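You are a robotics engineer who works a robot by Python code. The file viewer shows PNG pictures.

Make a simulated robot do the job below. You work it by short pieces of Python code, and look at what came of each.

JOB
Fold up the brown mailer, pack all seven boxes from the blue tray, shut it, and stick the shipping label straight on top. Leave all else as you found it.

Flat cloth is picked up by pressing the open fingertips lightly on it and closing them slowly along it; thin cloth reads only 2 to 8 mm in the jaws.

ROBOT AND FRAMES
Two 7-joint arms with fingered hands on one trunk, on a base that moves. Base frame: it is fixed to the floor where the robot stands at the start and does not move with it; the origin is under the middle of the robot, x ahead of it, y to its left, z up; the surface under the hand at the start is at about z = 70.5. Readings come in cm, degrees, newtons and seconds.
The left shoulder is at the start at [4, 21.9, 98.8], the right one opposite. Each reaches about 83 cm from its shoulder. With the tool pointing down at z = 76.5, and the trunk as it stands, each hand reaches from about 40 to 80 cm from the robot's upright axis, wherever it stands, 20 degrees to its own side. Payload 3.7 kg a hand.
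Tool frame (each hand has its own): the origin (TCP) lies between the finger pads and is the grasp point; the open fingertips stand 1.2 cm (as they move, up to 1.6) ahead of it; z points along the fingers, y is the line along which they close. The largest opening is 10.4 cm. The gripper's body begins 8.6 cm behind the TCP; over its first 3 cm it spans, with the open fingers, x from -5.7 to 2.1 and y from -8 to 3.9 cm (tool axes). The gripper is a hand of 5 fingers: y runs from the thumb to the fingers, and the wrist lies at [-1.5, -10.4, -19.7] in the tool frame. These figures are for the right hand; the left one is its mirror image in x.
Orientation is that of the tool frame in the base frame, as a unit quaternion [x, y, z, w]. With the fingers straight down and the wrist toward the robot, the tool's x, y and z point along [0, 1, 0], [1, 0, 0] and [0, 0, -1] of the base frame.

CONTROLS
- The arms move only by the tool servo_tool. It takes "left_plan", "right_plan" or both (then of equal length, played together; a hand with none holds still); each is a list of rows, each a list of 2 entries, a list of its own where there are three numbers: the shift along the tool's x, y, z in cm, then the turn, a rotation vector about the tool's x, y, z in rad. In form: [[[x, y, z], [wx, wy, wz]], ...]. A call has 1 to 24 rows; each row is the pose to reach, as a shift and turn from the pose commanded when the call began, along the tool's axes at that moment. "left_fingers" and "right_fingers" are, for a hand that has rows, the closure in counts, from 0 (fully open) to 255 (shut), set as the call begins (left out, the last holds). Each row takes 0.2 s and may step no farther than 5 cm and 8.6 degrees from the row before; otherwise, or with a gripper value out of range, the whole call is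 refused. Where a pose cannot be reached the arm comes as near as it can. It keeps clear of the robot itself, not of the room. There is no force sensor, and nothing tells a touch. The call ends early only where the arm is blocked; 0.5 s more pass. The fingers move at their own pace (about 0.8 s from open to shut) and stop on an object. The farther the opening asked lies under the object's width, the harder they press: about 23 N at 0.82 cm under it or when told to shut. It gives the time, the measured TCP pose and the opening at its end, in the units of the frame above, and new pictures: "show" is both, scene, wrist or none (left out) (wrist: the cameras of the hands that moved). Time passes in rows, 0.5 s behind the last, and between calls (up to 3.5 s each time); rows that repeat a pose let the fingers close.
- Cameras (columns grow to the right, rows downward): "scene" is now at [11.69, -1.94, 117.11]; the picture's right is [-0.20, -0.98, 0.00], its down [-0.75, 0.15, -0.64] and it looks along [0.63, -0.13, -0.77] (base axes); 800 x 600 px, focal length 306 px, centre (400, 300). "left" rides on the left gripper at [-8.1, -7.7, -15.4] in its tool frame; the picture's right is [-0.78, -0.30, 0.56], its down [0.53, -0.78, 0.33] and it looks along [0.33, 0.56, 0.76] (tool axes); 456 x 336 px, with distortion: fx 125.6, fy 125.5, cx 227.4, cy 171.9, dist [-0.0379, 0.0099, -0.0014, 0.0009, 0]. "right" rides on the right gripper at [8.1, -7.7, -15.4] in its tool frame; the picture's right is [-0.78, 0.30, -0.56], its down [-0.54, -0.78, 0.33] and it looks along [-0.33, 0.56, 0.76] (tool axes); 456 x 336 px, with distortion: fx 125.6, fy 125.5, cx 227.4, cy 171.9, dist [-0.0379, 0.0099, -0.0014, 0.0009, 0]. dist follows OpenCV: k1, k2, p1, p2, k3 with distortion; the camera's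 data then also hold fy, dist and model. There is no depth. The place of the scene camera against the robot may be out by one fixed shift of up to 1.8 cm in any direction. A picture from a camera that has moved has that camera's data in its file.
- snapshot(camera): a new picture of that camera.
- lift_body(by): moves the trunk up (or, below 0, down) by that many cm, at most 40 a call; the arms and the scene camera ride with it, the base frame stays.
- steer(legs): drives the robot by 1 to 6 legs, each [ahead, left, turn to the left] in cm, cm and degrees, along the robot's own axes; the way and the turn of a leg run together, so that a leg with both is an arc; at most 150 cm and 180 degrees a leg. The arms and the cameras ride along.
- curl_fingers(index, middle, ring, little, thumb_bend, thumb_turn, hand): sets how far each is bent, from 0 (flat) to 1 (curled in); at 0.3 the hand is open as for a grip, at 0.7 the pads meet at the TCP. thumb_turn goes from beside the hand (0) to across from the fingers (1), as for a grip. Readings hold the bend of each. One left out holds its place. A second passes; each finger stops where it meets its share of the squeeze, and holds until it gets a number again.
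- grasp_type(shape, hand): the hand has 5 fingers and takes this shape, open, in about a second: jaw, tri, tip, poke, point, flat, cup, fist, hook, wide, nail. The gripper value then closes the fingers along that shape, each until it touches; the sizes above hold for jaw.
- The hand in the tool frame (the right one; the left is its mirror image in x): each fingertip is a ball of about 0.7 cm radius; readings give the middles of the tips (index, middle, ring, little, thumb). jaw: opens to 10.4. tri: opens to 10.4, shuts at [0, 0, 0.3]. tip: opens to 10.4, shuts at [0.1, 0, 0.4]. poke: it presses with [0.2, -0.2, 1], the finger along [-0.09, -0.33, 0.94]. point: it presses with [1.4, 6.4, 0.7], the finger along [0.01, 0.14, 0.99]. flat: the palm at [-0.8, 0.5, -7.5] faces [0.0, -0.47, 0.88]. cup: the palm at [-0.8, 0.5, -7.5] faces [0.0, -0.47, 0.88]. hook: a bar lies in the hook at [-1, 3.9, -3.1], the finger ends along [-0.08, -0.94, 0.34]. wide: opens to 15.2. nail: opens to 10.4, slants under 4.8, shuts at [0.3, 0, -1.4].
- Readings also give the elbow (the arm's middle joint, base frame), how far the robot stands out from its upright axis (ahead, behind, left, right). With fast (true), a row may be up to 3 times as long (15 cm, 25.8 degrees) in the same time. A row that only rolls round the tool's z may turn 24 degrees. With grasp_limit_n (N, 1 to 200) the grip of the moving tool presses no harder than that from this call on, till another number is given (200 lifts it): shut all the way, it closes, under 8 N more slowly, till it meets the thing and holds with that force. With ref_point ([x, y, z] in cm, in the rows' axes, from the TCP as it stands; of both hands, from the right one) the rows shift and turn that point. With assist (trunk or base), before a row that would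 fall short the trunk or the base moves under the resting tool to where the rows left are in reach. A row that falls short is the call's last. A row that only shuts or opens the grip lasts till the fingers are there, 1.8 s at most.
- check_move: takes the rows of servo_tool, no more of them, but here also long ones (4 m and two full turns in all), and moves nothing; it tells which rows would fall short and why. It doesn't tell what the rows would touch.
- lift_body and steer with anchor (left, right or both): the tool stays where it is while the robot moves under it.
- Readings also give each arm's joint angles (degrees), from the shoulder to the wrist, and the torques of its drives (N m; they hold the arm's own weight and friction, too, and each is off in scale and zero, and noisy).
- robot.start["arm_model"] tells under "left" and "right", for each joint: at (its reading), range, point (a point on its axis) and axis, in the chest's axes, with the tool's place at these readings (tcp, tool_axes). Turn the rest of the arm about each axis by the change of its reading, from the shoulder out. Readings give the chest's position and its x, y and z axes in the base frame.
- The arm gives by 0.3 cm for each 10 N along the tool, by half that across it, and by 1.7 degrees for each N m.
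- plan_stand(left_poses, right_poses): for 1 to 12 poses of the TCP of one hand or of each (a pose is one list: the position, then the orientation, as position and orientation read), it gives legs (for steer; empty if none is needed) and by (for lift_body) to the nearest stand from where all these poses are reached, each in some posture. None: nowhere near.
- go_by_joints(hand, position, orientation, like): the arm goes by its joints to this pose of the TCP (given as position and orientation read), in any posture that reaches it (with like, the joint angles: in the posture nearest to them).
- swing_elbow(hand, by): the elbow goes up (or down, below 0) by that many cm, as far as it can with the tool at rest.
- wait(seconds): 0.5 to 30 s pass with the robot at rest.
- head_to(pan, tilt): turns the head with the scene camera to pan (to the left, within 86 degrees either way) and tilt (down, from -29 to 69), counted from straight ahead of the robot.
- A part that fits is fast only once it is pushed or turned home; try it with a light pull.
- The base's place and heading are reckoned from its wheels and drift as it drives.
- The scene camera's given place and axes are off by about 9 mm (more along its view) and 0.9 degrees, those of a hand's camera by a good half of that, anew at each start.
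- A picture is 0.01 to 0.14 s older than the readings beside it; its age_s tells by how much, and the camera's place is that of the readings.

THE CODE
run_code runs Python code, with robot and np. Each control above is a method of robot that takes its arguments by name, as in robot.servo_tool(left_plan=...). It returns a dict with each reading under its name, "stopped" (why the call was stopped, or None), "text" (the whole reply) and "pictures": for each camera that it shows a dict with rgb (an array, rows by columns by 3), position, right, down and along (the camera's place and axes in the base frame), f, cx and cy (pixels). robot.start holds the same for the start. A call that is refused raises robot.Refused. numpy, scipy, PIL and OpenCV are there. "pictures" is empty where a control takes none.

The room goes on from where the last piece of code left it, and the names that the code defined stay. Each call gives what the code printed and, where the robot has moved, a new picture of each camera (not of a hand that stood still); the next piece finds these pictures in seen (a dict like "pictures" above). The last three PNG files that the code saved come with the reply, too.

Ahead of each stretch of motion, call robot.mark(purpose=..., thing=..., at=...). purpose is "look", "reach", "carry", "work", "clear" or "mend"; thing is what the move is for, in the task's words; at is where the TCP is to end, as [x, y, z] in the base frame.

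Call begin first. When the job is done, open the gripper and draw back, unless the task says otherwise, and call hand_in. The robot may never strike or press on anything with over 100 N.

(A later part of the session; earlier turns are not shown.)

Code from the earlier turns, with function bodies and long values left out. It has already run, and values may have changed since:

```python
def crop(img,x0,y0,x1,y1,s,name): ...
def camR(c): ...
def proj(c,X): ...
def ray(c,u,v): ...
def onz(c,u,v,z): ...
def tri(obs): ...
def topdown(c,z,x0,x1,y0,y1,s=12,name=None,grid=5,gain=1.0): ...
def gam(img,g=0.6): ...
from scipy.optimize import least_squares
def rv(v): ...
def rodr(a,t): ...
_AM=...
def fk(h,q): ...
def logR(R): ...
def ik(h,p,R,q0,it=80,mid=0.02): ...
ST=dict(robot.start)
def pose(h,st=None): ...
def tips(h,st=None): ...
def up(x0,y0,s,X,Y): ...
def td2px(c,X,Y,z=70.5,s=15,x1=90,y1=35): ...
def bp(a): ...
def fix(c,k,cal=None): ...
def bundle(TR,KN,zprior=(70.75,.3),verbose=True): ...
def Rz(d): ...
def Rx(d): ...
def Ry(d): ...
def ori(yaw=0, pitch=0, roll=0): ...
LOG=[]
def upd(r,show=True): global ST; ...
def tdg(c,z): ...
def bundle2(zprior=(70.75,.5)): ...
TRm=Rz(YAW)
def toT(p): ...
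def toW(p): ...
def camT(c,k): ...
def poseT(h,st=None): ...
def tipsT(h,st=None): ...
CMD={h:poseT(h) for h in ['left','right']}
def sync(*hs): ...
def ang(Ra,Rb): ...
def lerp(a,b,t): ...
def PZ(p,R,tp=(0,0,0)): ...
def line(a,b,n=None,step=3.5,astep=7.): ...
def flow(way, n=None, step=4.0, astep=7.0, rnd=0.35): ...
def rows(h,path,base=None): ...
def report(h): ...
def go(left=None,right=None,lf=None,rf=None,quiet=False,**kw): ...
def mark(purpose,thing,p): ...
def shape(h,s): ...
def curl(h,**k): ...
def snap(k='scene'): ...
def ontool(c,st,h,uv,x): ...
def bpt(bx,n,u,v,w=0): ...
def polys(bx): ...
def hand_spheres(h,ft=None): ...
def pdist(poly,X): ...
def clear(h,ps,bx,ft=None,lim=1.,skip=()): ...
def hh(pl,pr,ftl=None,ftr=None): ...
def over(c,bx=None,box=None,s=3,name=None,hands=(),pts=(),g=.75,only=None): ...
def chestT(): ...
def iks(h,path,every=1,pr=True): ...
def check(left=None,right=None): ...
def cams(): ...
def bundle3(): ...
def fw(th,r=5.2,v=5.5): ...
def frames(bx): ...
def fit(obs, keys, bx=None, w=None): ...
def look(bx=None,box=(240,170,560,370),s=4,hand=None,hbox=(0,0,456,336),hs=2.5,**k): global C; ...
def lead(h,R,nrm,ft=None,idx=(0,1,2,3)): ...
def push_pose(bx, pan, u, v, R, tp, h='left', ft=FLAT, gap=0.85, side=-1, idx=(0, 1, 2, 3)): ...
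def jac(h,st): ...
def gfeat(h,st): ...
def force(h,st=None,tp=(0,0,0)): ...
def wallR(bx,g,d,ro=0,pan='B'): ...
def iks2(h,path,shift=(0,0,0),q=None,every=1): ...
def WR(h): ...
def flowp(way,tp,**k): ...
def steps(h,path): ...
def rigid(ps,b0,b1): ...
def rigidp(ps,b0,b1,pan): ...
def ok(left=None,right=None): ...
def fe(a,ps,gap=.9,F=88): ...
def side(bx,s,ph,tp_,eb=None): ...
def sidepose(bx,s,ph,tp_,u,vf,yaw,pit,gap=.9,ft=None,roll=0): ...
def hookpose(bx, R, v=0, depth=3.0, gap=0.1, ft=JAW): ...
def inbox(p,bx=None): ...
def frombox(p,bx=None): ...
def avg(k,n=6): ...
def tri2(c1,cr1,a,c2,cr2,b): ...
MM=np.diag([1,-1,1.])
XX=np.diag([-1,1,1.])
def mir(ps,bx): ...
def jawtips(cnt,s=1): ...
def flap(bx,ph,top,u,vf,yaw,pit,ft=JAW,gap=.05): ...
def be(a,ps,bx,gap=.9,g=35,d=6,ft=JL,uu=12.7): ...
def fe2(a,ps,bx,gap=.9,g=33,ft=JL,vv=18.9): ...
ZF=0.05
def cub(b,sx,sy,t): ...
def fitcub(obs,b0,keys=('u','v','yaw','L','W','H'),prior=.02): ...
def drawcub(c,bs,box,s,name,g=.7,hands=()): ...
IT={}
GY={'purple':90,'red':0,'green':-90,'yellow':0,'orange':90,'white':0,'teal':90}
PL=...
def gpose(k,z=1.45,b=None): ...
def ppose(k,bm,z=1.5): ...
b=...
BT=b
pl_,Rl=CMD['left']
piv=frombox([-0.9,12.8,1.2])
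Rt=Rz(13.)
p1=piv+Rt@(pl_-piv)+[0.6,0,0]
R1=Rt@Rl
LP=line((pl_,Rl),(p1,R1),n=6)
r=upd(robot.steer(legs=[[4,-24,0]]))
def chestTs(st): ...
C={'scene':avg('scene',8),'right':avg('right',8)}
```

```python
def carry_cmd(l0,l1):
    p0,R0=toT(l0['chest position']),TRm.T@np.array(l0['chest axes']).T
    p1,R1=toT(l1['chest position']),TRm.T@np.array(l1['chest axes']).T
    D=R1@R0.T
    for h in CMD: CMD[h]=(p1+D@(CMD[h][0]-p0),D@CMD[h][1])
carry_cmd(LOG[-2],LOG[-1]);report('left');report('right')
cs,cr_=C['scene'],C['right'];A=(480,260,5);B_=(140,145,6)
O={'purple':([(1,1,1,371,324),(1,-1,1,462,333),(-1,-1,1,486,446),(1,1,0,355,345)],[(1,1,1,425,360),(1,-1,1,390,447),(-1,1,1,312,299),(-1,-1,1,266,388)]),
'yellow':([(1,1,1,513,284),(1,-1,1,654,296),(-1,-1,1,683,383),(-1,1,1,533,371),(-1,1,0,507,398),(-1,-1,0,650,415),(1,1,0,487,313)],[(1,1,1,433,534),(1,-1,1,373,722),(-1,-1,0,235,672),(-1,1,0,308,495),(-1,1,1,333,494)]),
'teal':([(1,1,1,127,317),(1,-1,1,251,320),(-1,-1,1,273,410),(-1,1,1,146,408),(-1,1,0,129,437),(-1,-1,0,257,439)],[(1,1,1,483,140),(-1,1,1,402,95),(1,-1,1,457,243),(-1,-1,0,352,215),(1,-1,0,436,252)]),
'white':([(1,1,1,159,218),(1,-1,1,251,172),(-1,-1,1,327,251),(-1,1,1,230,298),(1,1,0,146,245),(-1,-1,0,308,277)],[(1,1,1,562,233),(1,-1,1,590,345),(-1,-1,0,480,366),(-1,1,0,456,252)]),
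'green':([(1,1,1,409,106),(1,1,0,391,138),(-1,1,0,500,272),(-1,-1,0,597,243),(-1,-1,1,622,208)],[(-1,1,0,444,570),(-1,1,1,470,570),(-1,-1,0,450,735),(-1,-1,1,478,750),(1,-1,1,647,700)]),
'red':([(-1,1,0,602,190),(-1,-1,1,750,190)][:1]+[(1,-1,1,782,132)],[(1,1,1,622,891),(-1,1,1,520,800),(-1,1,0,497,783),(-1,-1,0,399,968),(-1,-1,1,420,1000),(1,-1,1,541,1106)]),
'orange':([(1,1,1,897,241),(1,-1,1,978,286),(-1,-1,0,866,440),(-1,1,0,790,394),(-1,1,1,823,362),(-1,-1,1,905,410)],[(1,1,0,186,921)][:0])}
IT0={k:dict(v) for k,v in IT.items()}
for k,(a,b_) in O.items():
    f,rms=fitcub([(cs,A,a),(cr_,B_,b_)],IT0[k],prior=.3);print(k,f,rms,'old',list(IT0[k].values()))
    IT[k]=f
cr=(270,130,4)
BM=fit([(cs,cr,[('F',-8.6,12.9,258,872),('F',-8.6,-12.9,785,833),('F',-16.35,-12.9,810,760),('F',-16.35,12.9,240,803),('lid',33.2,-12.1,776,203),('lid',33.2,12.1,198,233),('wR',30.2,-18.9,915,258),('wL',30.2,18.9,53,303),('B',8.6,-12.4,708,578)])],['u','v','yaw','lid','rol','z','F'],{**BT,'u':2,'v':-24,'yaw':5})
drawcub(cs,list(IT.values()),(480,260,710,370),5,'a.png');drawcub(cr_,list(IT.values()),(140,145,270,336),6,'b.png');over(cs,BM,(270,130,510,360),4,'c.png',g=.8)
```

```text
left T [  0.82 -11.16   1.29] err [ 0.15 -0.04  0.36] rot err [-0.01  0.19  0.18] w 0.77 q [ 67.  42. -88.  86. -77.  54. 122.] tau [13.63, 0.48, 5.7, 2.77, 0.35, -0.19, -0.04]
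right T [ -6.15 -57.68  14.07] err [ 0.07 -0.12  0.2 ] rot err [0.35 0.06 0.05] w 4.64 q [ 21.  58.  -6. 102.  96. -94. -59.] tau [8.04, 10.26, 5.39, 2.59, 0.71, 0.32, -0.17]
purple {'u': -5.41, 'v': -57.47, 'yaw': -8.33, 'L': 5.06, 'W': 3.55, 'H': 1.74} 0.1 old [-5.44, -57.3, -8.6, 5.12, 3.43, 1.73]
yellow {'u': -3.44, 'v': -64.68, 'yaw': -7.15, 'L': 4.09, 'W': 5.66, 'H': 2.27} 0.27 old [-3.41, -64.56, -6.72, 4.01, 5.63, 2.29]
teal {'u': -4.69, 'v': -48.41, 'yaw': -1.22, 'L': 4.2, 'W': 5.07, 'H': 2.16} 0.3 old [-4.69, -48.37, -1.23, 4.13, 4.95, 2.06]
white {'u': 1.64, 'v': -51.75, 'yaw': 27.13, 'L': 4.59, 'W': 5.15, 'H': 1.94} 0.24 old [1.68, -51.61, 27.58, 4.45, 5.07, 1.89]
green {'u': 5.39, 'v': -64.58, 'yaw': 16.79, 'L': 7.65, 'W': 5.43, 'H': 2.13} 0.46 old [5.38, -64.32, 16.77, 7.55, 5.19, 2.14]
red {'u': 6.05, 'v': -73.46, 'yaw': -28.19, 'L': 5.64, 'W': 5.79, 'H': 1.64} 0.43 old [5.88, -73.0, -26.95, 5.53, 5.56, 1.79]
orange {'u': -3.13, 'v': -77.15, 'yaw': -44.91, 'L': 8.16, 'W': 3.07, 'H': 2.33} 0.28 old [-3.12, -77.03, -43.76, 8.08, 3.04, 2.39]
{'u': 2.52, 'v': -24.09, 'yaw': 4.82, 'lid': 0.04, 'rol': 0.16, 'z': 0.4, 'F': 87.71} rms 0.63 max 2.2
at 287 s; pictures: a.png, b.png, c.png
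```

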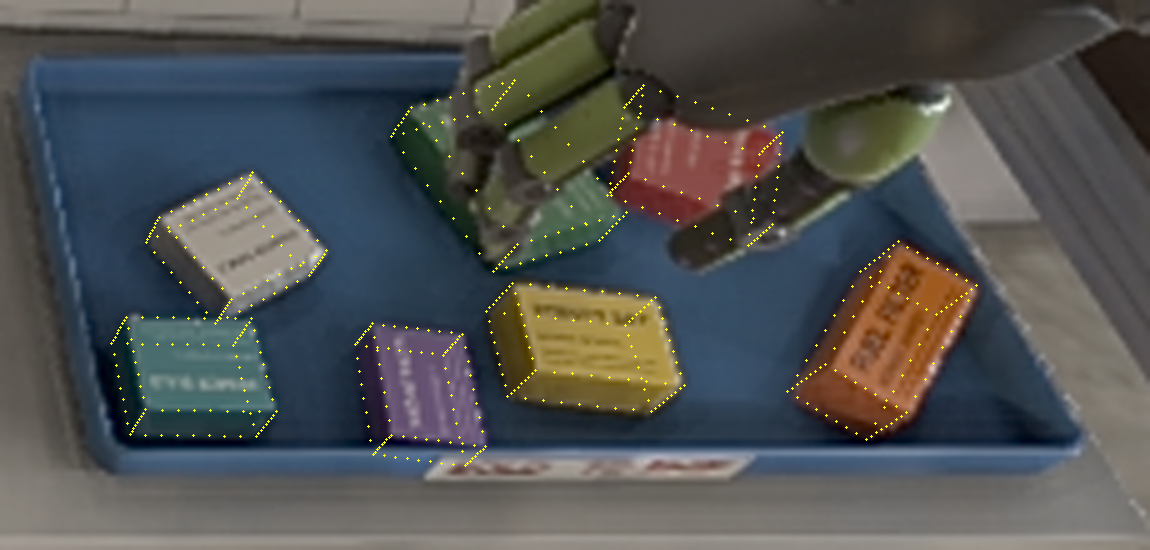

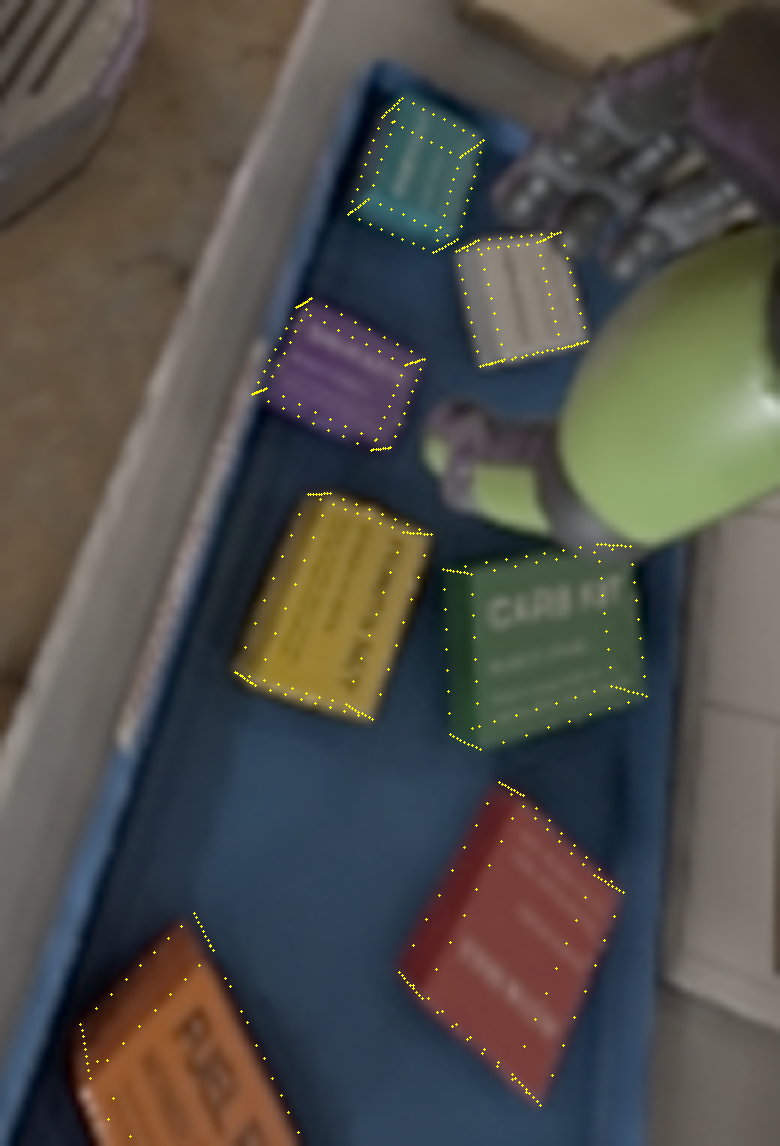

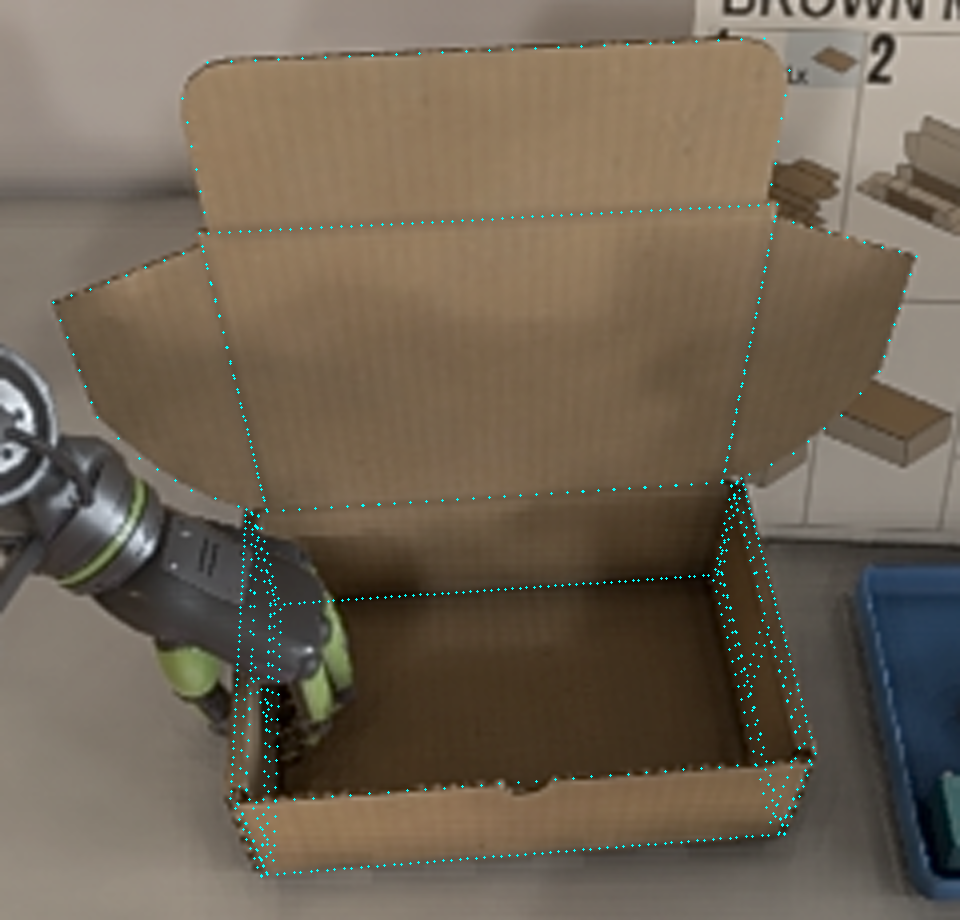

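```python
BM={**BM,'z':0.1,'rol':0}
def wingpose(bx,sg,phi,phh,th,s=12.0,d=4.3,beta=50,back=0.,thh=None):
    # right-hand pose in box coords, mirrored for the left (sg=+1)
    thh=th if thh is None else thh
    b=np.radians(beta);z=np.array([0,np.cos(b),-np.sin(b)]);y=np.array([1.,0,0]);R=np.stack([np.cross(y,z),y,z],1)
    R=Ry(-thh)@Rz(-phh)@R
    p=np.array([8.6,0,7.8])+Ry(-th)@(np.array([0,-12.1,s])+Rz(-phi)@[0,-d,0])-R[:,2]*back
    if sg>0: return mir((p,R),bx)
    R0,t0=frames(bx)['base'];return (R0@p+t0,R0@R)
print(MM,XX)
seq=[(0,0,0,6),(0,0,0,0),(30,35,0,0),(60,55,0,0),(93,70,0,0),(93,70,25,0),(92,70,45,0)]
for h,sg in(('left',1),('right',-1)):
    P=[wingpose(BM,sg,a,b_,t,back=k) for a,b_,t,k in seq]
    print(h);q=iks2(h,line(CMD[h],P[0],8)+P)
    for (a,b_,t,k),p in zip(seq,P):
        bx={**BM,'wL':a,'wR':a,'lid':t,'tuck':50};print(p[0].round(1),clear(h,p,bx,ft=jawtips(235 if k==0 else 170,-sg)))
for a,b_,t,k in seq: print(hh(wingpose(BM,1,a,b_,t,back=k),wingpose(BM,-1,a,b_,t,back=k),jawtips(235,-1),jawtips(235)))
```

```text
[[ 1.  0.  0.]
 [ 0. -1.  0.]
 [ 0.  0.  1.]] [[-1.  0.  0.]
 [ 0.  1.  0.]
 [ 0.  0.  1.]]
left
0 e0.0 m42(j7) [ 67.  45. -86.  86. -73.  52. 130.] elbow [-20.  19.  30.] wrist [ 3.  1. 23.]
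1 e0.0 m34(j7) [ 71.  49. -88.  88. -68.  48. 138.] elbow [-21.  20.  32.] wrist [ 3.  3. 25.]
2 e0.0 m27(j7) [  82.   53. -100.   90.  -58.   40.  145.] elbow [-21.  21.  36.] wrist [ 2.  6. 27.]
3 e0.0 m22(j7) [  94.   54. -115.   92.  -47.   31.  150.] elbow [-22.  22.  40.] wrist [ 1.  7. 29.]
4 e0.0 m15(j3) [ 109.   53. -132.   95.  -30.   23.  151.] elbow [-22.  22.  45.] wrist [ 0.  9. 31.]
5 e0.4 m0(j3) [ 122.   50. -147.   98.   -9.   16.  147.] elbow [-23.  21.  49.] wrist [-0.  9. 34.]
6 e9.8 m0(j3) [ 131.   49. -147.  101.   -3.   11.  155.] elbow [-24.  21.  52.] wrist [-1.  7. 40.]
7 e25.5 m0(j3) [ 145.   47. -147.  109.   17.    7.  151.] elbow [-27.  20.  57.] wrist [-5.  4. 48.]
8 e25.5 m0(j3) [ 145.   47. -147.  109.   17.    7.  151.] elbow [-27.  20.  57.] wrist [-5.  4. 48.]
9 e0.0 m41(j4) [ 68.  60. -71. 103.  72. -40.  64.] elbow [-25.  24.  33.] wrist [-2.  6. 34.]
10 e0.0 m21(j4) [ 46.  46. -47. 123.  25. -82. 109.] elbow [-24.  19.  24.] wrist [-9. -4. 34.]
11 e0.0 m14(j6) [  23.   -2.  -17.  124.  -25. -101.   77.] elbow [-27.  -5.  11.] wrist [-11. -12.  34.]
12 e0.0 m10(j2) [  24.  -13.  -23.  117.  -47. -104.   86.] elbow [-28. -10.  12.] wrist [-10. -18.  34.]
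13 e0.0 m20(j4) [  1.  -1. -36. 124. -63. -79. 115.] elbow [-40.  -5.   8.] wrist [-19. -19.  23.]
14 e0.0 m19(j7) [ -7.   7. -42. 112. -88. -70. 153.] elbow [-44.   0.   8.] wrist [-23. -19.  12.]
[ 9.4 -3.2 24.5] []
[ 9.7 -7.  19.9] ['wL/th 0.1']
[ 7.6 -7.8 19.9] ['wL/th 0.1']
[ 6.2 -9.5 19.9] ['wL/th 0.2']
[  5.8 -11.9  19.9] ['wL/th -0.3']
[  1.2 -12.3  17. ] ['wL/th -0.3']
[ -1.4 -12.4  13.3] ['wL/th -0.3']
right
0 e0.0 m37(j6) [ 37.  68. -32.  98. 108. -78. -52.] elbow [-32. -75.  30.] wrist [ -5. -68.  34.]
1 e0.0 m39(j6) [ 41.  64. -33.  95. 106. -76. -41.] elbow [-31. -75.  29.] wrist [ -3. -67.  35.]
2 e0.0 m41(j6) [ 44.  61. -34.  93. 105. -74. -30.] elbow [-29. -74.  29.] wrist [ -2. -66.  35.]
3 e0.0 m44(j6) [ 47.  58. -35.  92. 102. -71. -18.] elbow [-28. -73.  28.] wrist [ -0. -65.  36.]
4 e0.0 m46(j6) [ 50.  56. -36.  90.  99. -69.  -6.] elbow [-26. -72.  28.] wrist [  1. -64.  36.]
5 e0.0 m49(j6) [ 53.  53. -38.  89.  95. -66.   7.] elbow [-25. -71.  28.] wrist [  2. -62.  37.]
6 e0.0 m52(j6) [ 55.  51. -40.  89.  89. -63.  20.] elbow [-23. -70.  28.] wrist [  3. -60.  38.]
7 e0.0 m53(j6) [ 58.  48. -42.  88.  83. -62.  35.] elbow [-22. -69.  29.] wrist [  4. -58.  39.]
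8 e0.0 m53(j6) [ 58.  48. -42.  88.  83. -62.  35.] elbow [-22. -69.  29.] wrist [  4. -58.  39.]
9 e0.0 m54(j4) [ 54.  45. -45.  90.  77. -56.  39.] elbow [-22. -68.  27.] wrist [  3. -54.  34.]
10 e0.0 m29(j4) [ 48.  44. -46. 115.  31. -72.  98.] elbow [-23. -68.  24.] wrist [ -6. -46.  34.]
11 e0.0 m16(j6) [ 39.  25. -38. 120.   5. -99. 104.] elbow [-22. -59.  17.] wrist [ -9. -39.  34.]
12 e0.0 m13(j6) [  27.   -8.  -24.  115.  -35. -102.   85.] elbow [-26. -41.  12.] wrist [ -9. -32.  34.]
13 e0.0 m19(j4) [  2.   3. -32. 125. -51. -72. 111.] elbow [-39. -47.   7.] wrist [-18. -33.  23.]
14 e0.0 m19(j7) [ -9.   8. -35. 114. -84. -54. 153.] elbow [-45. -50.   8.] wrist [-21. -33.  12.]
[ 12.8 -43.6  24.5] []
[ 12.5 -39.7  19.9] ['wR/th 0.1']
[ 10.3 -39.3  19.9] ['wR/th 0.1']
[  8.6 -37.9  19.9] ['wR/th 0.2']
[  7.8 -35.6  19.9] ['wR/th -0.3']
[  3.2 -36.   17. ] ['wR/th -0.3']
[  0.6 -36.2  13.3] ['wR/th -0.3']
(np.float64(37.7), 'idx', 'idx')
(np.float64(30.0), 'idx', 'idx')
(np.float64(24.1), 'cam', 'cam')
(np.float64(14.8), 'cam', 'cam')
(np.float64(3.3), 'wrist', 'wrist')
(np.float64(3.3), 'wrist', 'wrist')
(np.float64(3.4), 'wrist', 'wrist')
at 287 s; pictures: none, as the robot has not moved
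```

```python
cp,cR=chestT()
def qof(h,ps,q0):
    q,e,mg=ik(h,cR.T@(ps[0]-cp),cR.T@ps[1],np.array(q0,float),it=80);return q,e
def fkT(h,q):
    o=fk(h,q);return (cR@o[0]+cp,cR@o[1])
pl_,Rl=CMD['left']
upL=(pl_+[0,.3,11],Rl)
qa,e=qof('left',upL,ST['left_joint angles']);print(qa.round(0),e)
WL=wingpose(BM,1,0,0,0,back=8)
qb,e=qof('left',WL,[58,48,-50,88,83,-62,35]);print(qb.round(0),e)
for t in np.linspace(0,1,11):
    p=fkT('left',qa+(qb-qa)*t);print(round(t,1),p[0].round(1),'z',p[1][:,2].round(2),'y',p[1][:,1].round(2),round(ang(p[1],WL[1])),clear('left',p,BM,ft=jawtips(170,-1),lim=2))
```

```text
[ 78.  46. -85.  94. -73.  63. 130.] 0.0001309326547874298
[ 57.  61. -44. 102.  80. -56.  51.] 1.1326123131842683e-05
0.0 [  0.7 -10.8  11.9] z [-0.    0.06 -1.  ] y [-0.02 -1.   -0.06] 103 []
0.1 [  1.8 -16.2  17. ] z [ 0.04 -0.28 -0.96] y [ 0.02 -0.96  0.28] 96 []
0.2 [  4.2 -19.1  23.3] z [ 0.13 -0.55 -0.82] y [ 0.11 -0.82  0.57] 88 ['lid/lit 1.7', 'tuck/litP 1.0']
0.3 [  7.7 -19.2  29.4] z [ 0.26 -0.71 -0.65] y [ 0.23 -0.61  0.76] 80 ['tuck/rng -0.5']
0.4 [ 11.6 -16.8  34.1] z [ 0.4  -0.76 -0.51] y [ 0.36 -0.39  0.85] 71 ['tuck/th -0.4']
0.5 [ 15.2 -12.8  36.5] z [ 0.52 -0.73 -0.44] y [ 0.49 -0.17  0.86] 62 []
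0.6 [17.8 -8.4 36.5] z [ 0.59 -0.66 -0.46] y [0.62 0.01 0.78] 52 []
0.7 [18.6 -4.7 34.4] z [ 0.58 -0.61 -0.54] y [0.75 0.15 0.64] 40 []
0.8 [17.5 -2.3 31.2] z [ 0.48 -0.59 -0.65] y [0.87 0.21 0.45] 28 []
0.9 [14.3 -1.5 28.1] z [ 0.3  -0.61 -0.74] y [0.95 0.19 0.23] 15 []
1.0 [ 9.3 -1.9 26. ] z [ 0.05 -0.64 -0.77] y [ 1.    0.08 -0.  ] 0 []
at 287 s; pictures: none, as the robot has not moved
```

```python
prev=None
for l in LOG:
    q=np.round(l['left_joint angles'])
    if prev is None or np.sign(q[5])!=np.sign(prev[5]): print(l['time'],prev,'->',q)
    prev=q
print(_AM['left']['rng'].T)
def jpath(h,qa,qb,pos,ts):
    out=[];Q=[];q=np.array(qa,float)
    for p,t in zip(pos,ts):
        q0=qa+(qb-qa)*t
        def res(x):
            qq=q0.copy();qq[:4]=x;return np.r_[fkT(h,qq)[0]-p,(x[2]-q0[2])*.05]
        s=least_squares(res,q[:4]);q=q0.copy();q[:4]=s.x;Q.append(q);out.append(fkT(h,q))
    return out,np.array(Q)
way=[upL[0],np.array([0,-5,17.]),np.array([4,4,27.]),WL[0]]
pos=[p for p,_ in flow([(w,np.eye(3)) for w in way],n=18)]
ts=np.linspace(0,1,19)[1:]
JP,Q=jpath('left',qa,qb,pos,ts)
for p,q in zip(JP,Q): print(p[0].round(1),q.round(0),fk('left',q)[2][3].round(0),clear('left',p,BM,ft=jawtips(170,-1),lim=2))
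LP=[(pl_,Rl)]*2+line((pl_,Rl),upL,n=4)+JP
print(steps('left',LP))
```

```text
1.9 None -> [  81.   39.  -37.  107.   59. -115.   44.]
103.9 [ 50.  46. -77.  98. 118. -48.   6.] -> [-35.  44. -19. 113.  -3.   8.  25.]
[[ -66.  -23. -147.    2. -164. -115. -172.]
 [ 170.  147.  147.  144.  164.  115.  172.]]
[  0.6 -10.   12.7] [ 74.  52. -83.  95. -65.  56. 126.] [24. 46. -5.] []
[ 0.4 -8.7 13.7] [ 71.  58. -81.  97. -56.  50. 121.] [21. 48. -6.] []
[ 0.3 -7.5 14.8] [ 66.  64. -78. 100. -48.  43. 117.] [18. 50. -6.] []
[ 0.2 -6.3 15.9] [ 62.  69. -76. 103. -39.  37. 112.] [16. 51. -6.] []
[ 0.3 -5.1 17. ] [ 58.  73. -74. 106. -31.  30. 108.] [14. 52. -5.] []
[ 0.6 -4.  18.2] [ 54.  77. -72. 109. -22.  23. 104.] [12. 52. -5.] []
[ 1.  -2.9 19.3] [ 51.  80. -69. 112. -14.  17.  99.] [10. 53. -4.] []
[ 1.4 -1.9 20.5] [ 48.  82. -67. 116.  -5.  10.  95.] [ 9. 53. -3.] []
[ 1.9 -0.8 21.6] [ 47.  84. -65. 119.   3.   3.  90.] [ 8. 53. -3.] []
[ 2.3  0.2 22.8] [ 46.  86. -62. 121.  12.  -3.  86.] [ 7. 53. -2.] []
[ 2.8  1.2 24. ] [ 47.  87. -60. 123.  21. -10.  82.] [ 7. 53. -2.] []
[ 3.4  2.2 25.1] [ 48.  87. -58. 125.  29. -17.  77.] [ 7. 53. -1.] []
[ 4.4  2.7 26.3] [ 50.  85. -55. 124.  38. -23.  73.] [ 8. 53. -2.] []
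[ 5.7  2.1 26.7] [ 52.  81. -53. 122.  46. -30.  68.] [10. 53. -3.] []
[ 6.8  0.9 26.5] [ 53.  76. -51. 119.  55. -37.  64.] [12. 52. -5.] []
[ 7.9 -0.3 26.3] [ 54.  70. -48. 114.  63. -43.  60.] [14. 51. -6.] []
[ 8.8 -1.4 26.1] [ 56.  65. -46. 108.  72. -50.  55.] [17. 50. -7.] []
[ 9.3 -1.9 26. ] [ 57.  61. -44. 102.  80. -56.  51.] [19. 49. -8.] []
(np.float64(2.75), np.float64(11.59), 24)
at 287 s; pictures: none, as the robot has not moved
```

```python
cnt=lambda w:int(round(255*(1-w/10.4)))
g=gpose('purple')
LP=[(pl_,Rl)]*2+flow([(pl_,Rl),upL],n=5)
RP=flow([CMD['right'],(g[0]+[0,0,5],g[1]),g],n=7)
print(steps('left',LP),steps('right',RP))
mark('reach','purple box',g[0])
go(LP,RP,lf=cnt(3.2))
def lookg(ks,hb=(130,130,300,336)):
    global C
    C={'scene':avg('scene',3),'right':avg('right',3)}
    drawcub(C['scene'],[IT[k] for k in ks],(480,240,710,370),5,'a.png',hands=['right'])
    drawcub(C['right'],[IT[k] for k in ks],hb,5,'b.png',hands=['right'])
lookg(['purple','yellow'])
```

```text
(np.float64(2.75), np.float64(0.0), 7) (np.float64(2.07), np.float64(0.17), 7)
left T [  0.66 -10.58  12.12] err [-0.02  0.24  0.19] rot err [0.11 0.18 0.07] w 3.23 q [ 78.  46. -85.  94. -74.  64. 130.] tau [14.94, 0.57, 7.36, 2.39, 0.48, -0.43, 0.05]
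right T [ -6.03 -57.41   1.6 ] err [ 0.07 -0.04  0.15] rot err [ 0.26  0.2  -0.11] w 4.64 q [ 12.  51. -10.  92.  88. -84. -73.] tau [7.89, 10.09, 5.11, 3.56, 0.81, 0.15, -0.19]
at 289 s; pictures: scene, right, left, a.png, b.png
```

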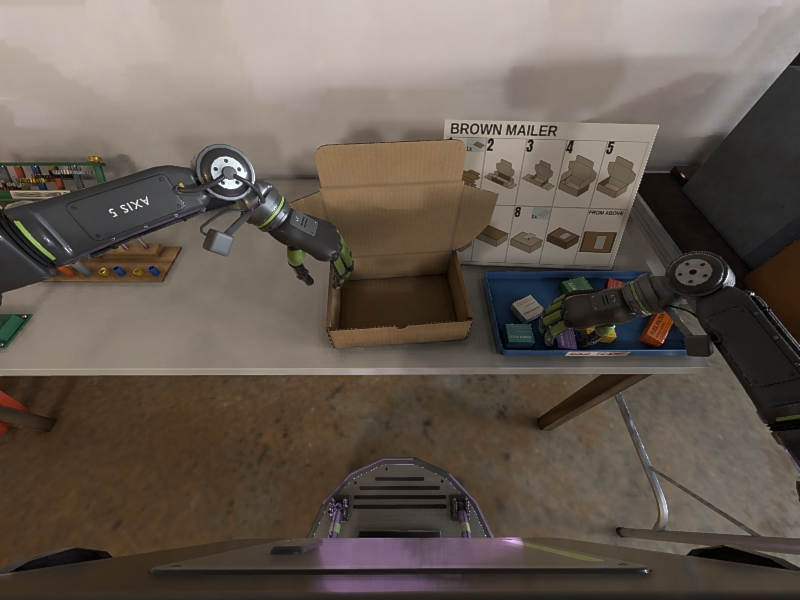

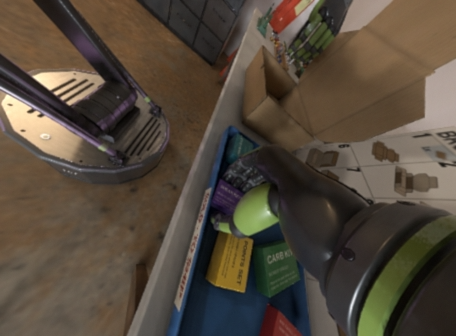

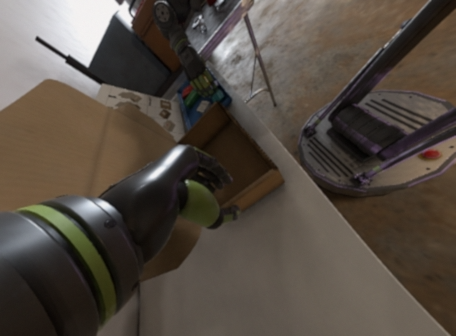

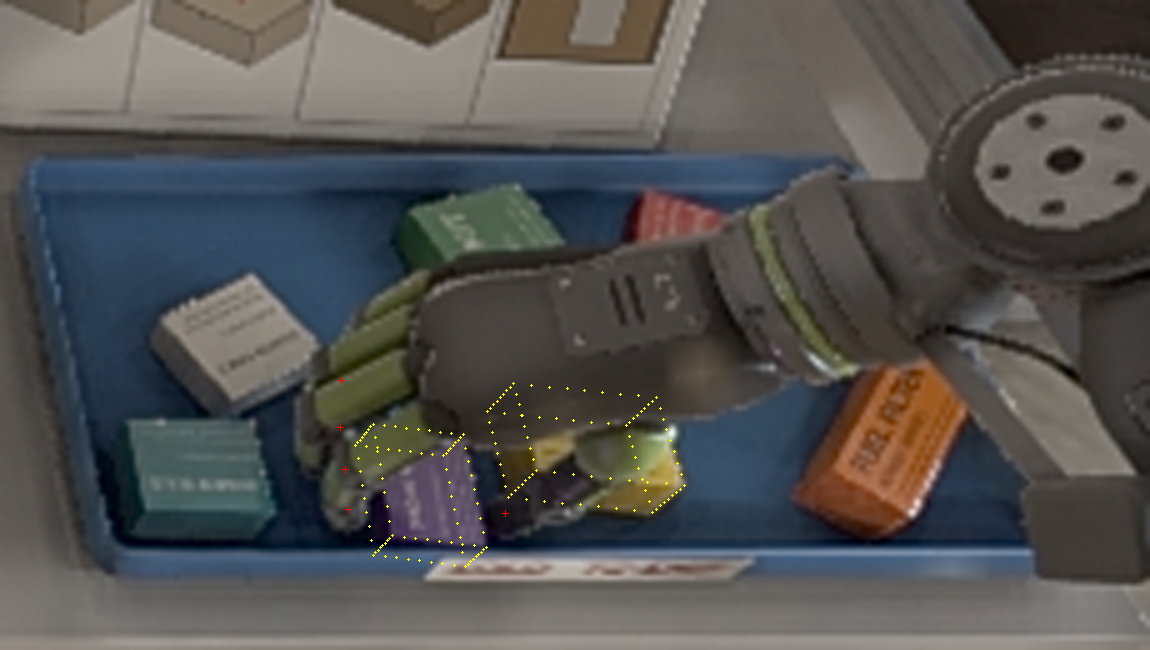

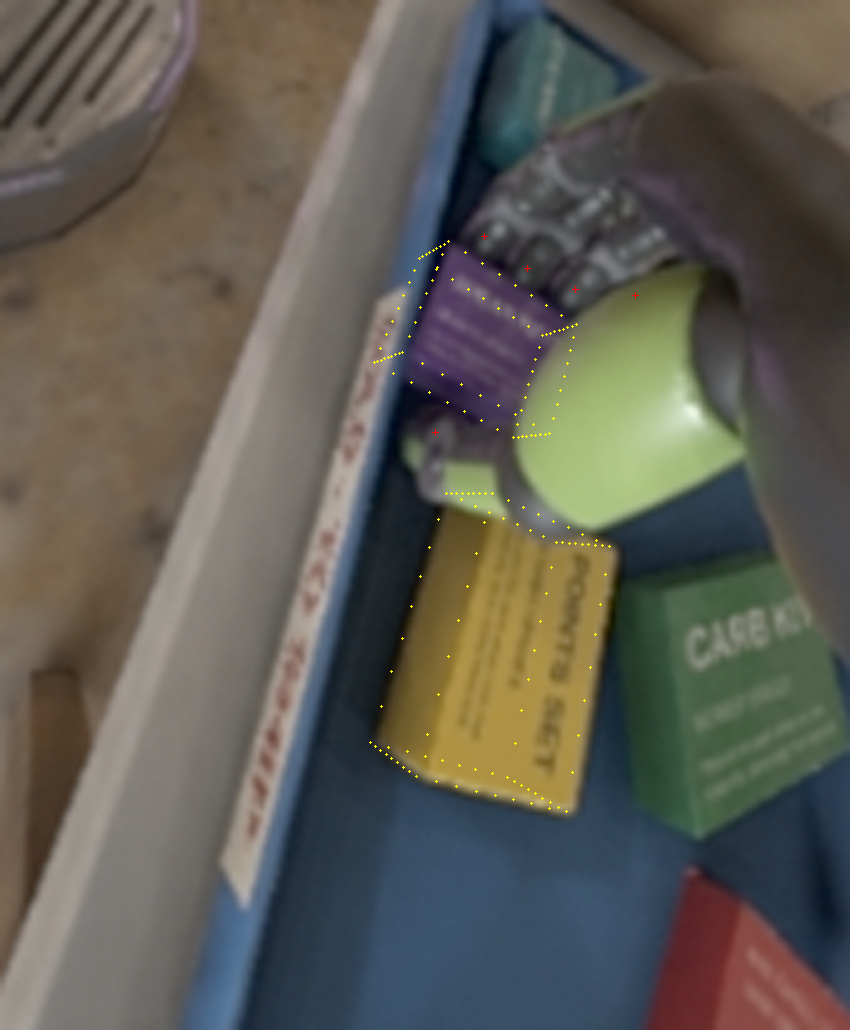

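```python
def carry(k,a,b,hz=12.8,hold=3,step=3.6):
    top=max(hz,b[0][2]+6)
    way=[a,(np.array([a[0][0],a[0][1],top+1]),lerp(a,b,.12)[1]),(np.array([b[0][0],b[0][1],top+1]),b[1]),b]
    return [a]*hold+flow(way,step=step,rnd=.3)
def boxclear(k,ps,bx):
    b=IT[k];gp=gpose(k);X=np.array([cub(b,sx,sy,t) for sx in(-1,0,1) for sy in(-1,0,1) for t in(0,1)])
    X=(X-gp[0])@gp[1]@ps[1].T+ps[0]
    return round(min(pdist(pl,X).min() for n,pl in polys(bx).items() if n!='base')-.15,1)
k='purple';pp=ppose(k,BM,z=1.75)
RP=carry(k,CMD['right'],pp)
for p in RP[3:]: print(p[0].round(1),boxclear(k,p,BM),clear('right',p,BM,ft=jawtips(cnt(3.5))))
n=max(len(RP),24)
pos=[p for p,_ in flow([(w,np.eye(3)) for w in way],n=n)];ts=np.linspace(0,1,n+1)[1:]
JP,Q=jpath('left',qa,qb,pos,ts)
JP[-1]=WL
print(steps('left',JP),steps('right',RP),ok(JP,RP))
print(min(hh(a,b_,jawtips(170,-1),jawtips(170))[0] for a,b_ in zip(JP,RP+[RP[-1]]*9)))
```

```text
[ -6.1 -57.4   3.8] 17.4 []
[ -6.1 -57.4   7.3] 17.5 []
[ -6.1 -57.3  10.7] 17.4 []
[ -5.8 -54.9  12.9] 15.5 []
[ -5.4 -51.6  13.6] 12.5 []
[ -5.  -48.2  13.8] 9.5 []
[ -4.6 -44.9  13.8] 6.7 []
[ -4.2 -41.5  13.8] 4.7 []
[ -3.8 -38.1  13.8] 4.3 []
[ -3.4 -34.7  13.8] 4.4 []
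[ -3.  -31.3  13.5] 4.2 []
[ -2.7 -28.1  12.5] 3.5 []
[ -2.5 -26.6   9.7] 1.8 []
[ -2.5 -26.6   6.3] 1.6 []
[ -2.5 -26.6   3.4] 1.5 []
[ -2.5 -26.6   1.9] 1.4 ['base/th 0.5', 'table/th 0.7']
(np.float64(1.2), np.float64(8.75), 24) (np.float64(3.41), np.float64(1.33), 19) True
23.7
at 289 s; pictures: scene
```

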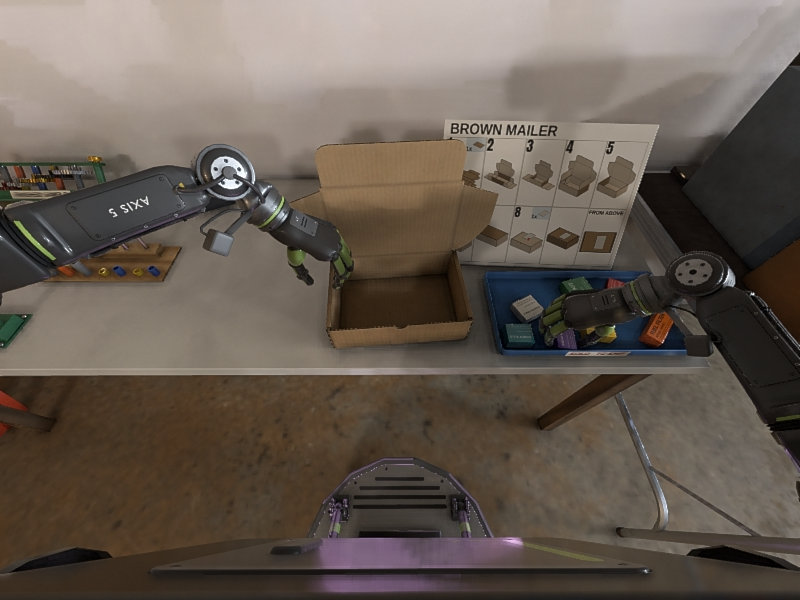

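```python
n=27
pos=[p for p,_ in flow([(w,np.eye(3)) for w in way],n=n)];ts=np.linspace(0,1,n+1)[1:]
JP,Q=jpath('left',qa,qb,pos,ts);JP[-1]=WL
print(steps('left',JP),Q[18].round(0))
mark('carry','purple box',pp[0])
t0=ST['time']
go(JP[:19],RP,rf=cnt(IT[k]['W']-1.0),grasp_limit_n=12)
print(ST['time']-t0,ST['right_fingertips'])
def placed(k,pp):
    gp=gpose(k);b=IT[k];c0=(np.array([b['u'],b['v'],ZF])-gp[0])@gp[1]@pp[1].T+pp[0]
    dy=np.degrees(logR(pp[1]@gp[1].T))[2];return {**b,'u':c0[0],'v':c0[1],'z':c0[2],'yaw':b['yaw']+dy}
IN={k:placed(k,pp)}
def lookp(hb=(130,100,300,300)):
    global C
    C={'scene':avg('scene',3),'right':avg('right',3)}
    drawcub(C['scene'],list(IN.values()),(310,230,710,370),3,'a.png',hands=['right'])
    drawcub(C['right'],list(IN.values()),hb,5,'b.png',hands=['right'],g=.55)
lookp()
```

```text
(np.float64(1.06), np.float64(7.79), 27) [ 49.  86. -56. 125.  35. -21.  74.]
left T [ 3.86  2.74 26.03] err [-0.    0.18  0.27] rot err [-0.35  0.02  0.  ] w 3.23 q [ 74.  87. -82. 125.  33. -20.  77.] tau [8.49, 2.27, 7.43, 2.09, -0.38, 0.67, -0.05]
right T [ -2.23 -26.53   2.09] err [0.26 0.04 0.24] rot err [ 0.34 -0.01 -0.05] w 2.92 q [ 37.  19. -43.  90.  68. -82. -51.] tau [12.02, 0.87, 4.36, 4.83, 0.72, 0.39, -0.19]
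5.0 [[0.67, 2.02, 0.49], [-1.12, 2.08, 0.44], [-2.88, 2.05, 0.04], [-4.25, 1.68, -1.13], [0.03, -2.48, 0.25]]
at 294 s; pictures: scene, right, left, a.png, b.png
```

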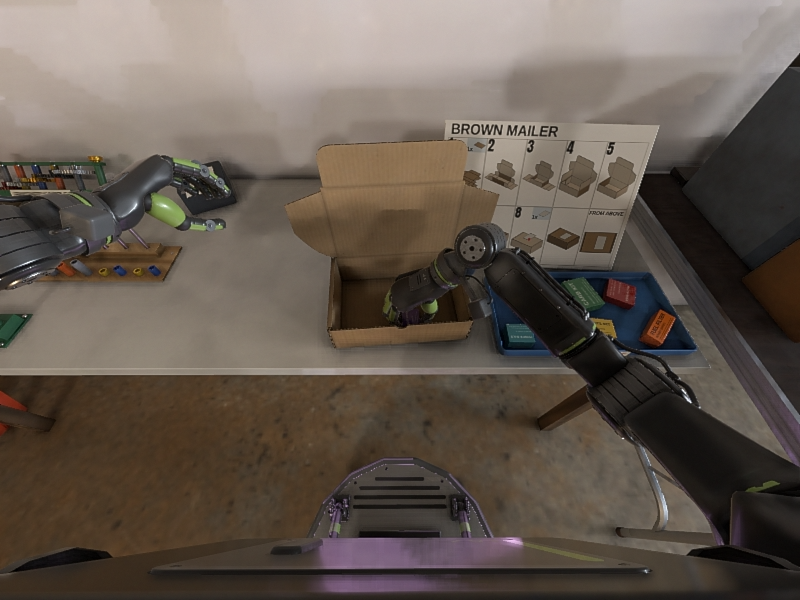

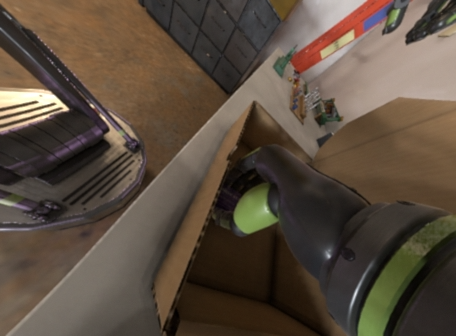

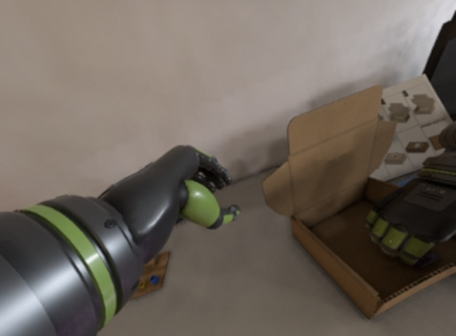

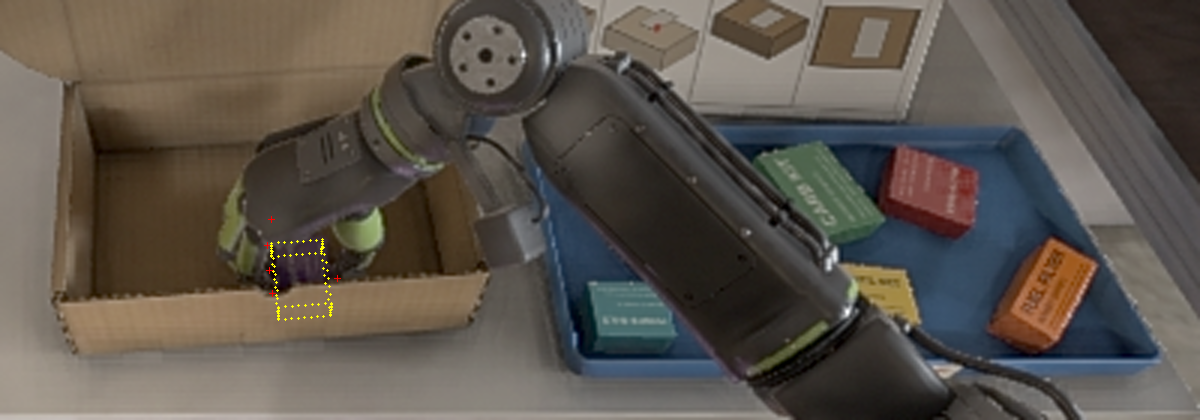

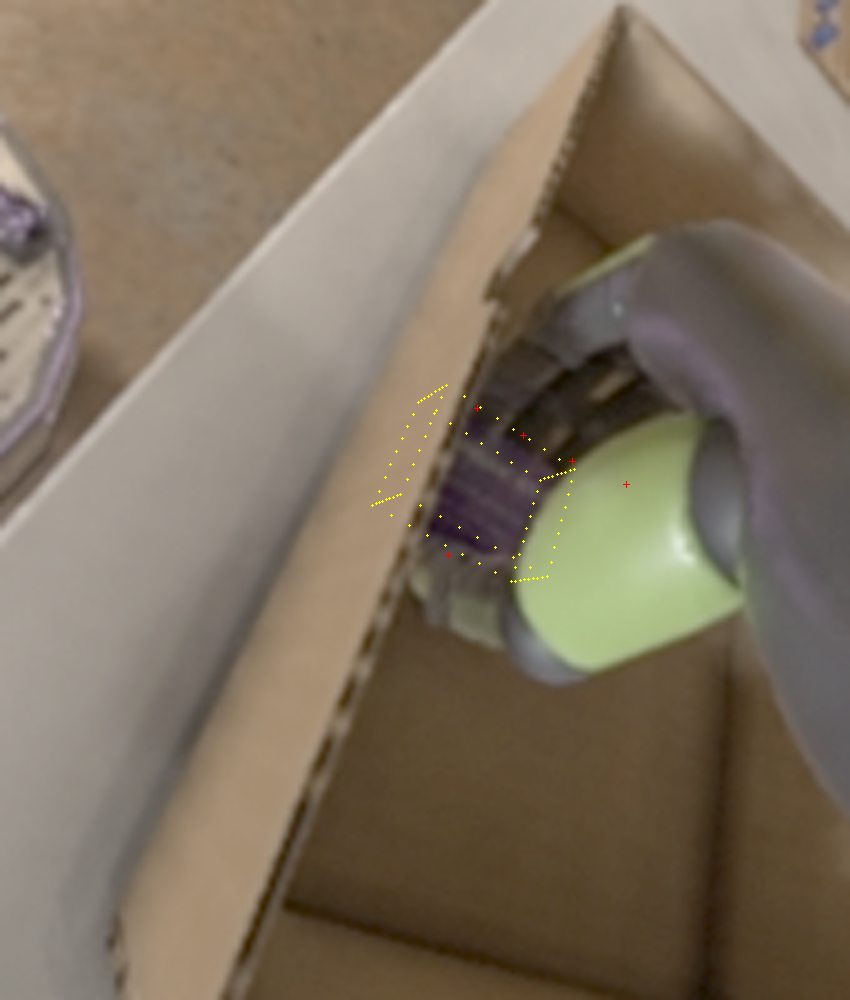

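```python
CMD['right']=(CMD['right'][0]+[.1,0,.16],CMD['right'][1]);CMD['left']=(CMD['left'][0]+[0,.2,.2],CMD['left'][1])
JPrest=[(p+np.array([0,.2,.2])*(1-i/7),R) for i,(p,R) in enumerate(JP[19:])]
c=avg('scene',8)
topdown(c,0.05,-10,14,-85,-42,s=26,name='a.png',grid=2,gain=1.5)
topdown(cr_,0.05,-10,14,-85,-42,s=26,name='b.png',grid=2,gain=1.7)
topdown(cs,2.0,-10,14,-85,-42,s=26,name='c.png',grid=2,gain=1.5)
```

```text
at 294 s; pictures: a.png, b.png, c.png
```

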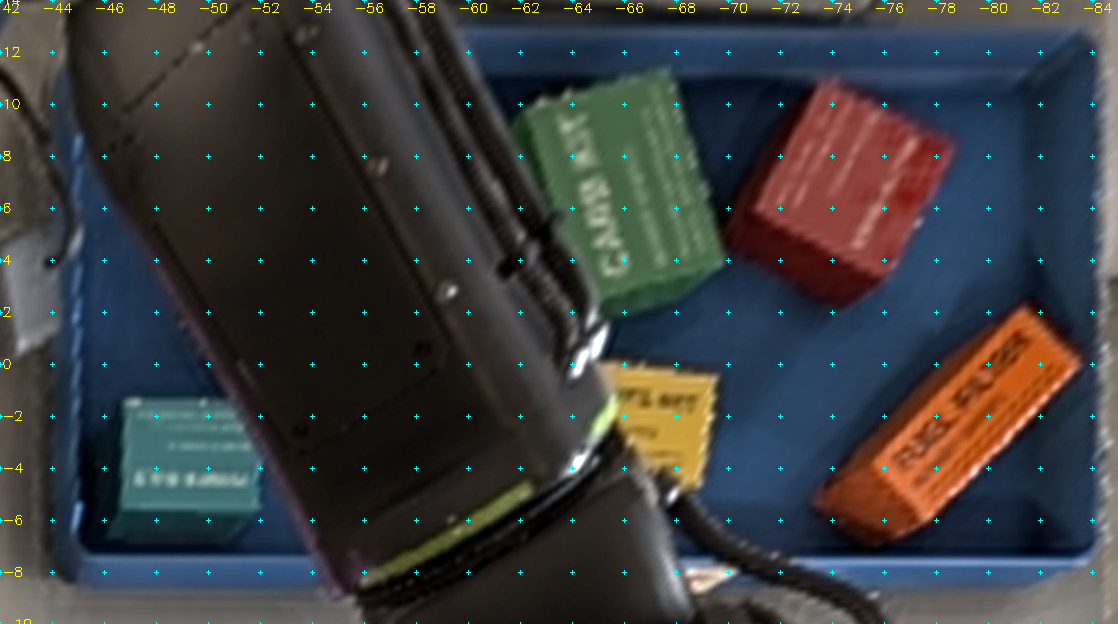

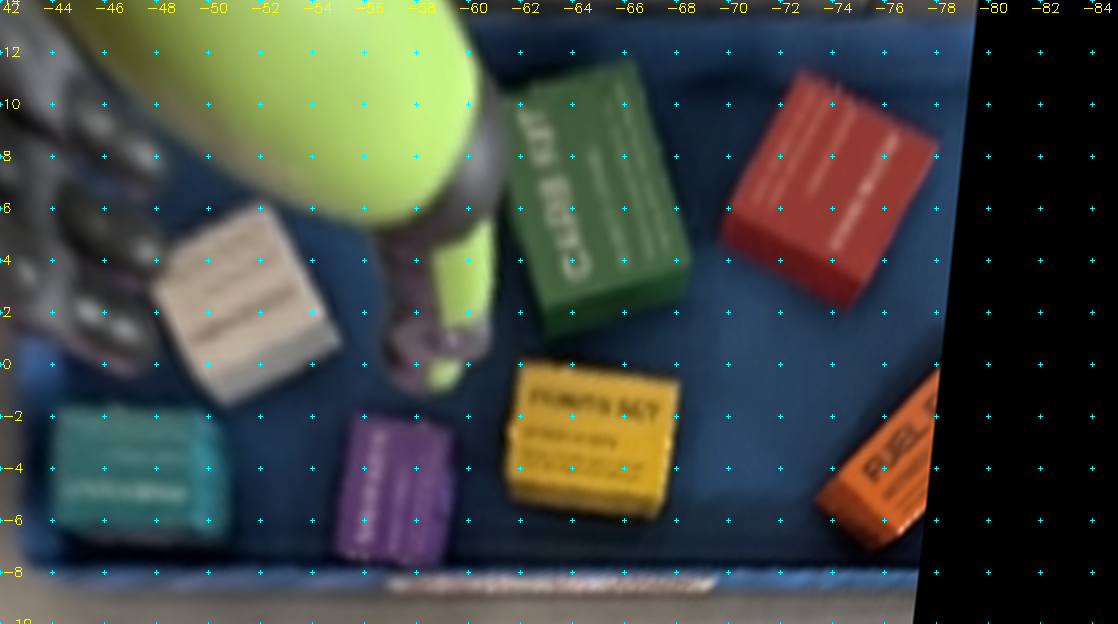

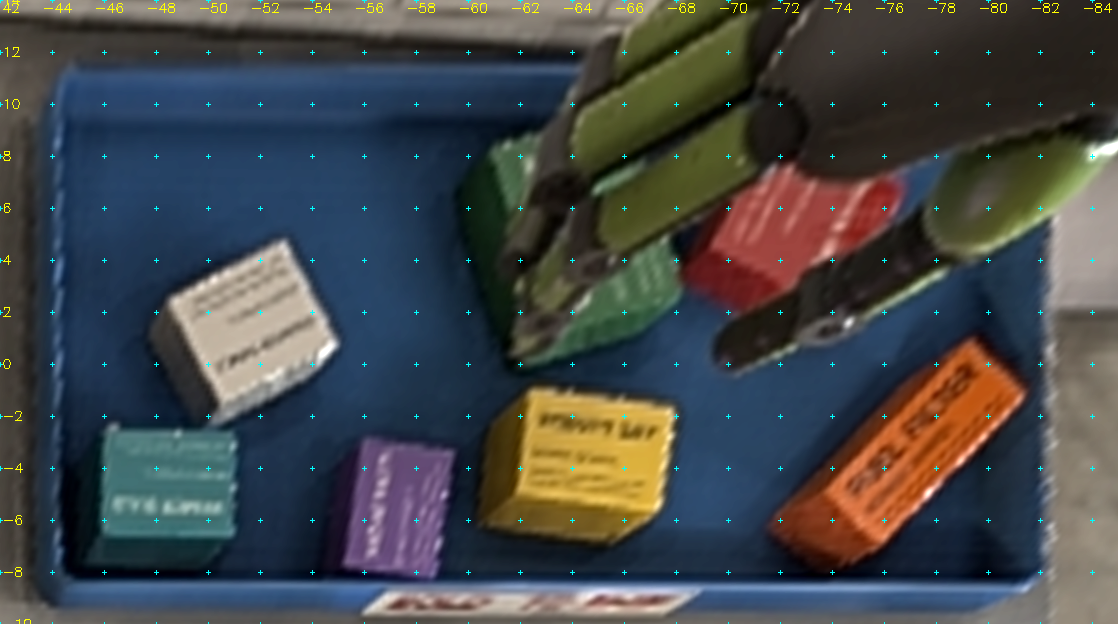

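```python
XOs={k:.7 for k in IT};XOs['red']=0.
def gpose(k,z=1.5,b=None):
    b=b or IT[k];R=ori(b['yaw']+GY[k],0);return PZ([b['u'],b['v'],z],R,[-XOs[k],YOs.get(k,0),0])
def ppose(k,bm,z=1.85):
    u,v,yw,on=PL[k];R=ori(bm['yaw']+yw,0);return PZ(frombox([u,v,z+(IT[on]['H'] if on else 0)],bm),R,[-XOs[k],0,0])
YOs={'red':.1}
def togrip(a,g,hold=2,step=4.2,astep=8.2,hz=13.2,z2=8.5,n=None):
    way=[a,(np.array([a[0][0],a[0][1],hz]),a[1])]
    mid=lerp(a,g,.5);way.append((np.array([mid[0][0],mid[0][1],hz+.5]),mid[1]))
    way+=[(np.array([g[0][0],g[0][1],z2]),g[1]),g]
    return [a]*hold+flow(way,step=step,astep=astep,rnd=.3,n=n)
k='red';g=gpose(k)
RP=togrip(CMD['right'],g)
for p in RP: print(p[0].round(1),round(np.degrees(np.arctan2(p[1][1,1],p[1][0,1]))),clear('right',p,BM,ft=jawtips(cnt(6.2)),lim=1.5))
print(steps('right',RP),steps('left',JPrest),ok(JPrest,RP))
iks('right',RP,every=4);
```

```text
[ -2.4 -26.6   2. ] 95 ['base/th 0.7', 'table/th 0.9']
[ -2.4 -26.6   2. ] 95 ['base/th 0.7', 'table/th 0.9']
[ -2.4 -26.6   4.9] 95 []
[ -2.4 -26.6   8.9] 95 []
[ -2.1 -28.1  12.3] 91 []
[ -1.6 -31.2  13.2] 83 []
[ -1.  -34.2  13.4] 75 []
[ -0.5 -37.2  13.4] 67 []
[  0.  -40.2  13.5] 59 []
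[  0.6 -43.3  13.6] 51 []
[  1.1 -46.3  13.5] 43 []
[  1.7 -49.3  13.3] 35 []
[  2.2 -52.4  13. ] 27 []
[  2.7 -55.4  12.5] 19 []
[  3.3 -58.4  11.8] 11 []
[  3.8 -61.4  11.2] 3 []
[  4.4 -64.5  10.5] -5 []
[  4.9 -67.5   9.8] -13 []
[  5.4 -70.5   8.9] -21 []
[  6.  -73.3   6.8] -28 []
[  6.  -73.4   3.3] -28 []
[  6.  -73.4   1.5] -28 ['table/th 0.4']
(np.float64(4.07), np.float64(7.95), 22) (np.float64(1.09), np.float64(5.83), 8) True
0 e0.0 m48(j6) [ 49.  27. -63.  90.  80. -67. -47.] elbow [-19. -59.  21.]
4 e0.0 m45(j4) [ 62.  33. -66.  99.  88. -70. -33.] elbow [-17. -62.  27.]
8 e0.0 m34(j4) [ 59.  54. -62. 110.  80. -61. -10.] elbow [-24. -71.  30.]
12 e0.0 m33(j4) [ 54.  69. -59. 111.  69. -56.  14.] elbow [-30. -75.  32.]
16 e0.0 m41(j4) [ 49.  74. -57. 103.  56. -54.  39.] elbow [-33. -76.  33.]
20 e0.0 m58(j4) [ 43.  69. -58.  86.  44. -52.  57.] elbow [-32. -75.  30.]
21 e0.0 m60(j4) [ 42.  67. -58.  84.  42. -50.  58.] elbow [-32. -75.  29.]
at 294 s; pictures: scene
```

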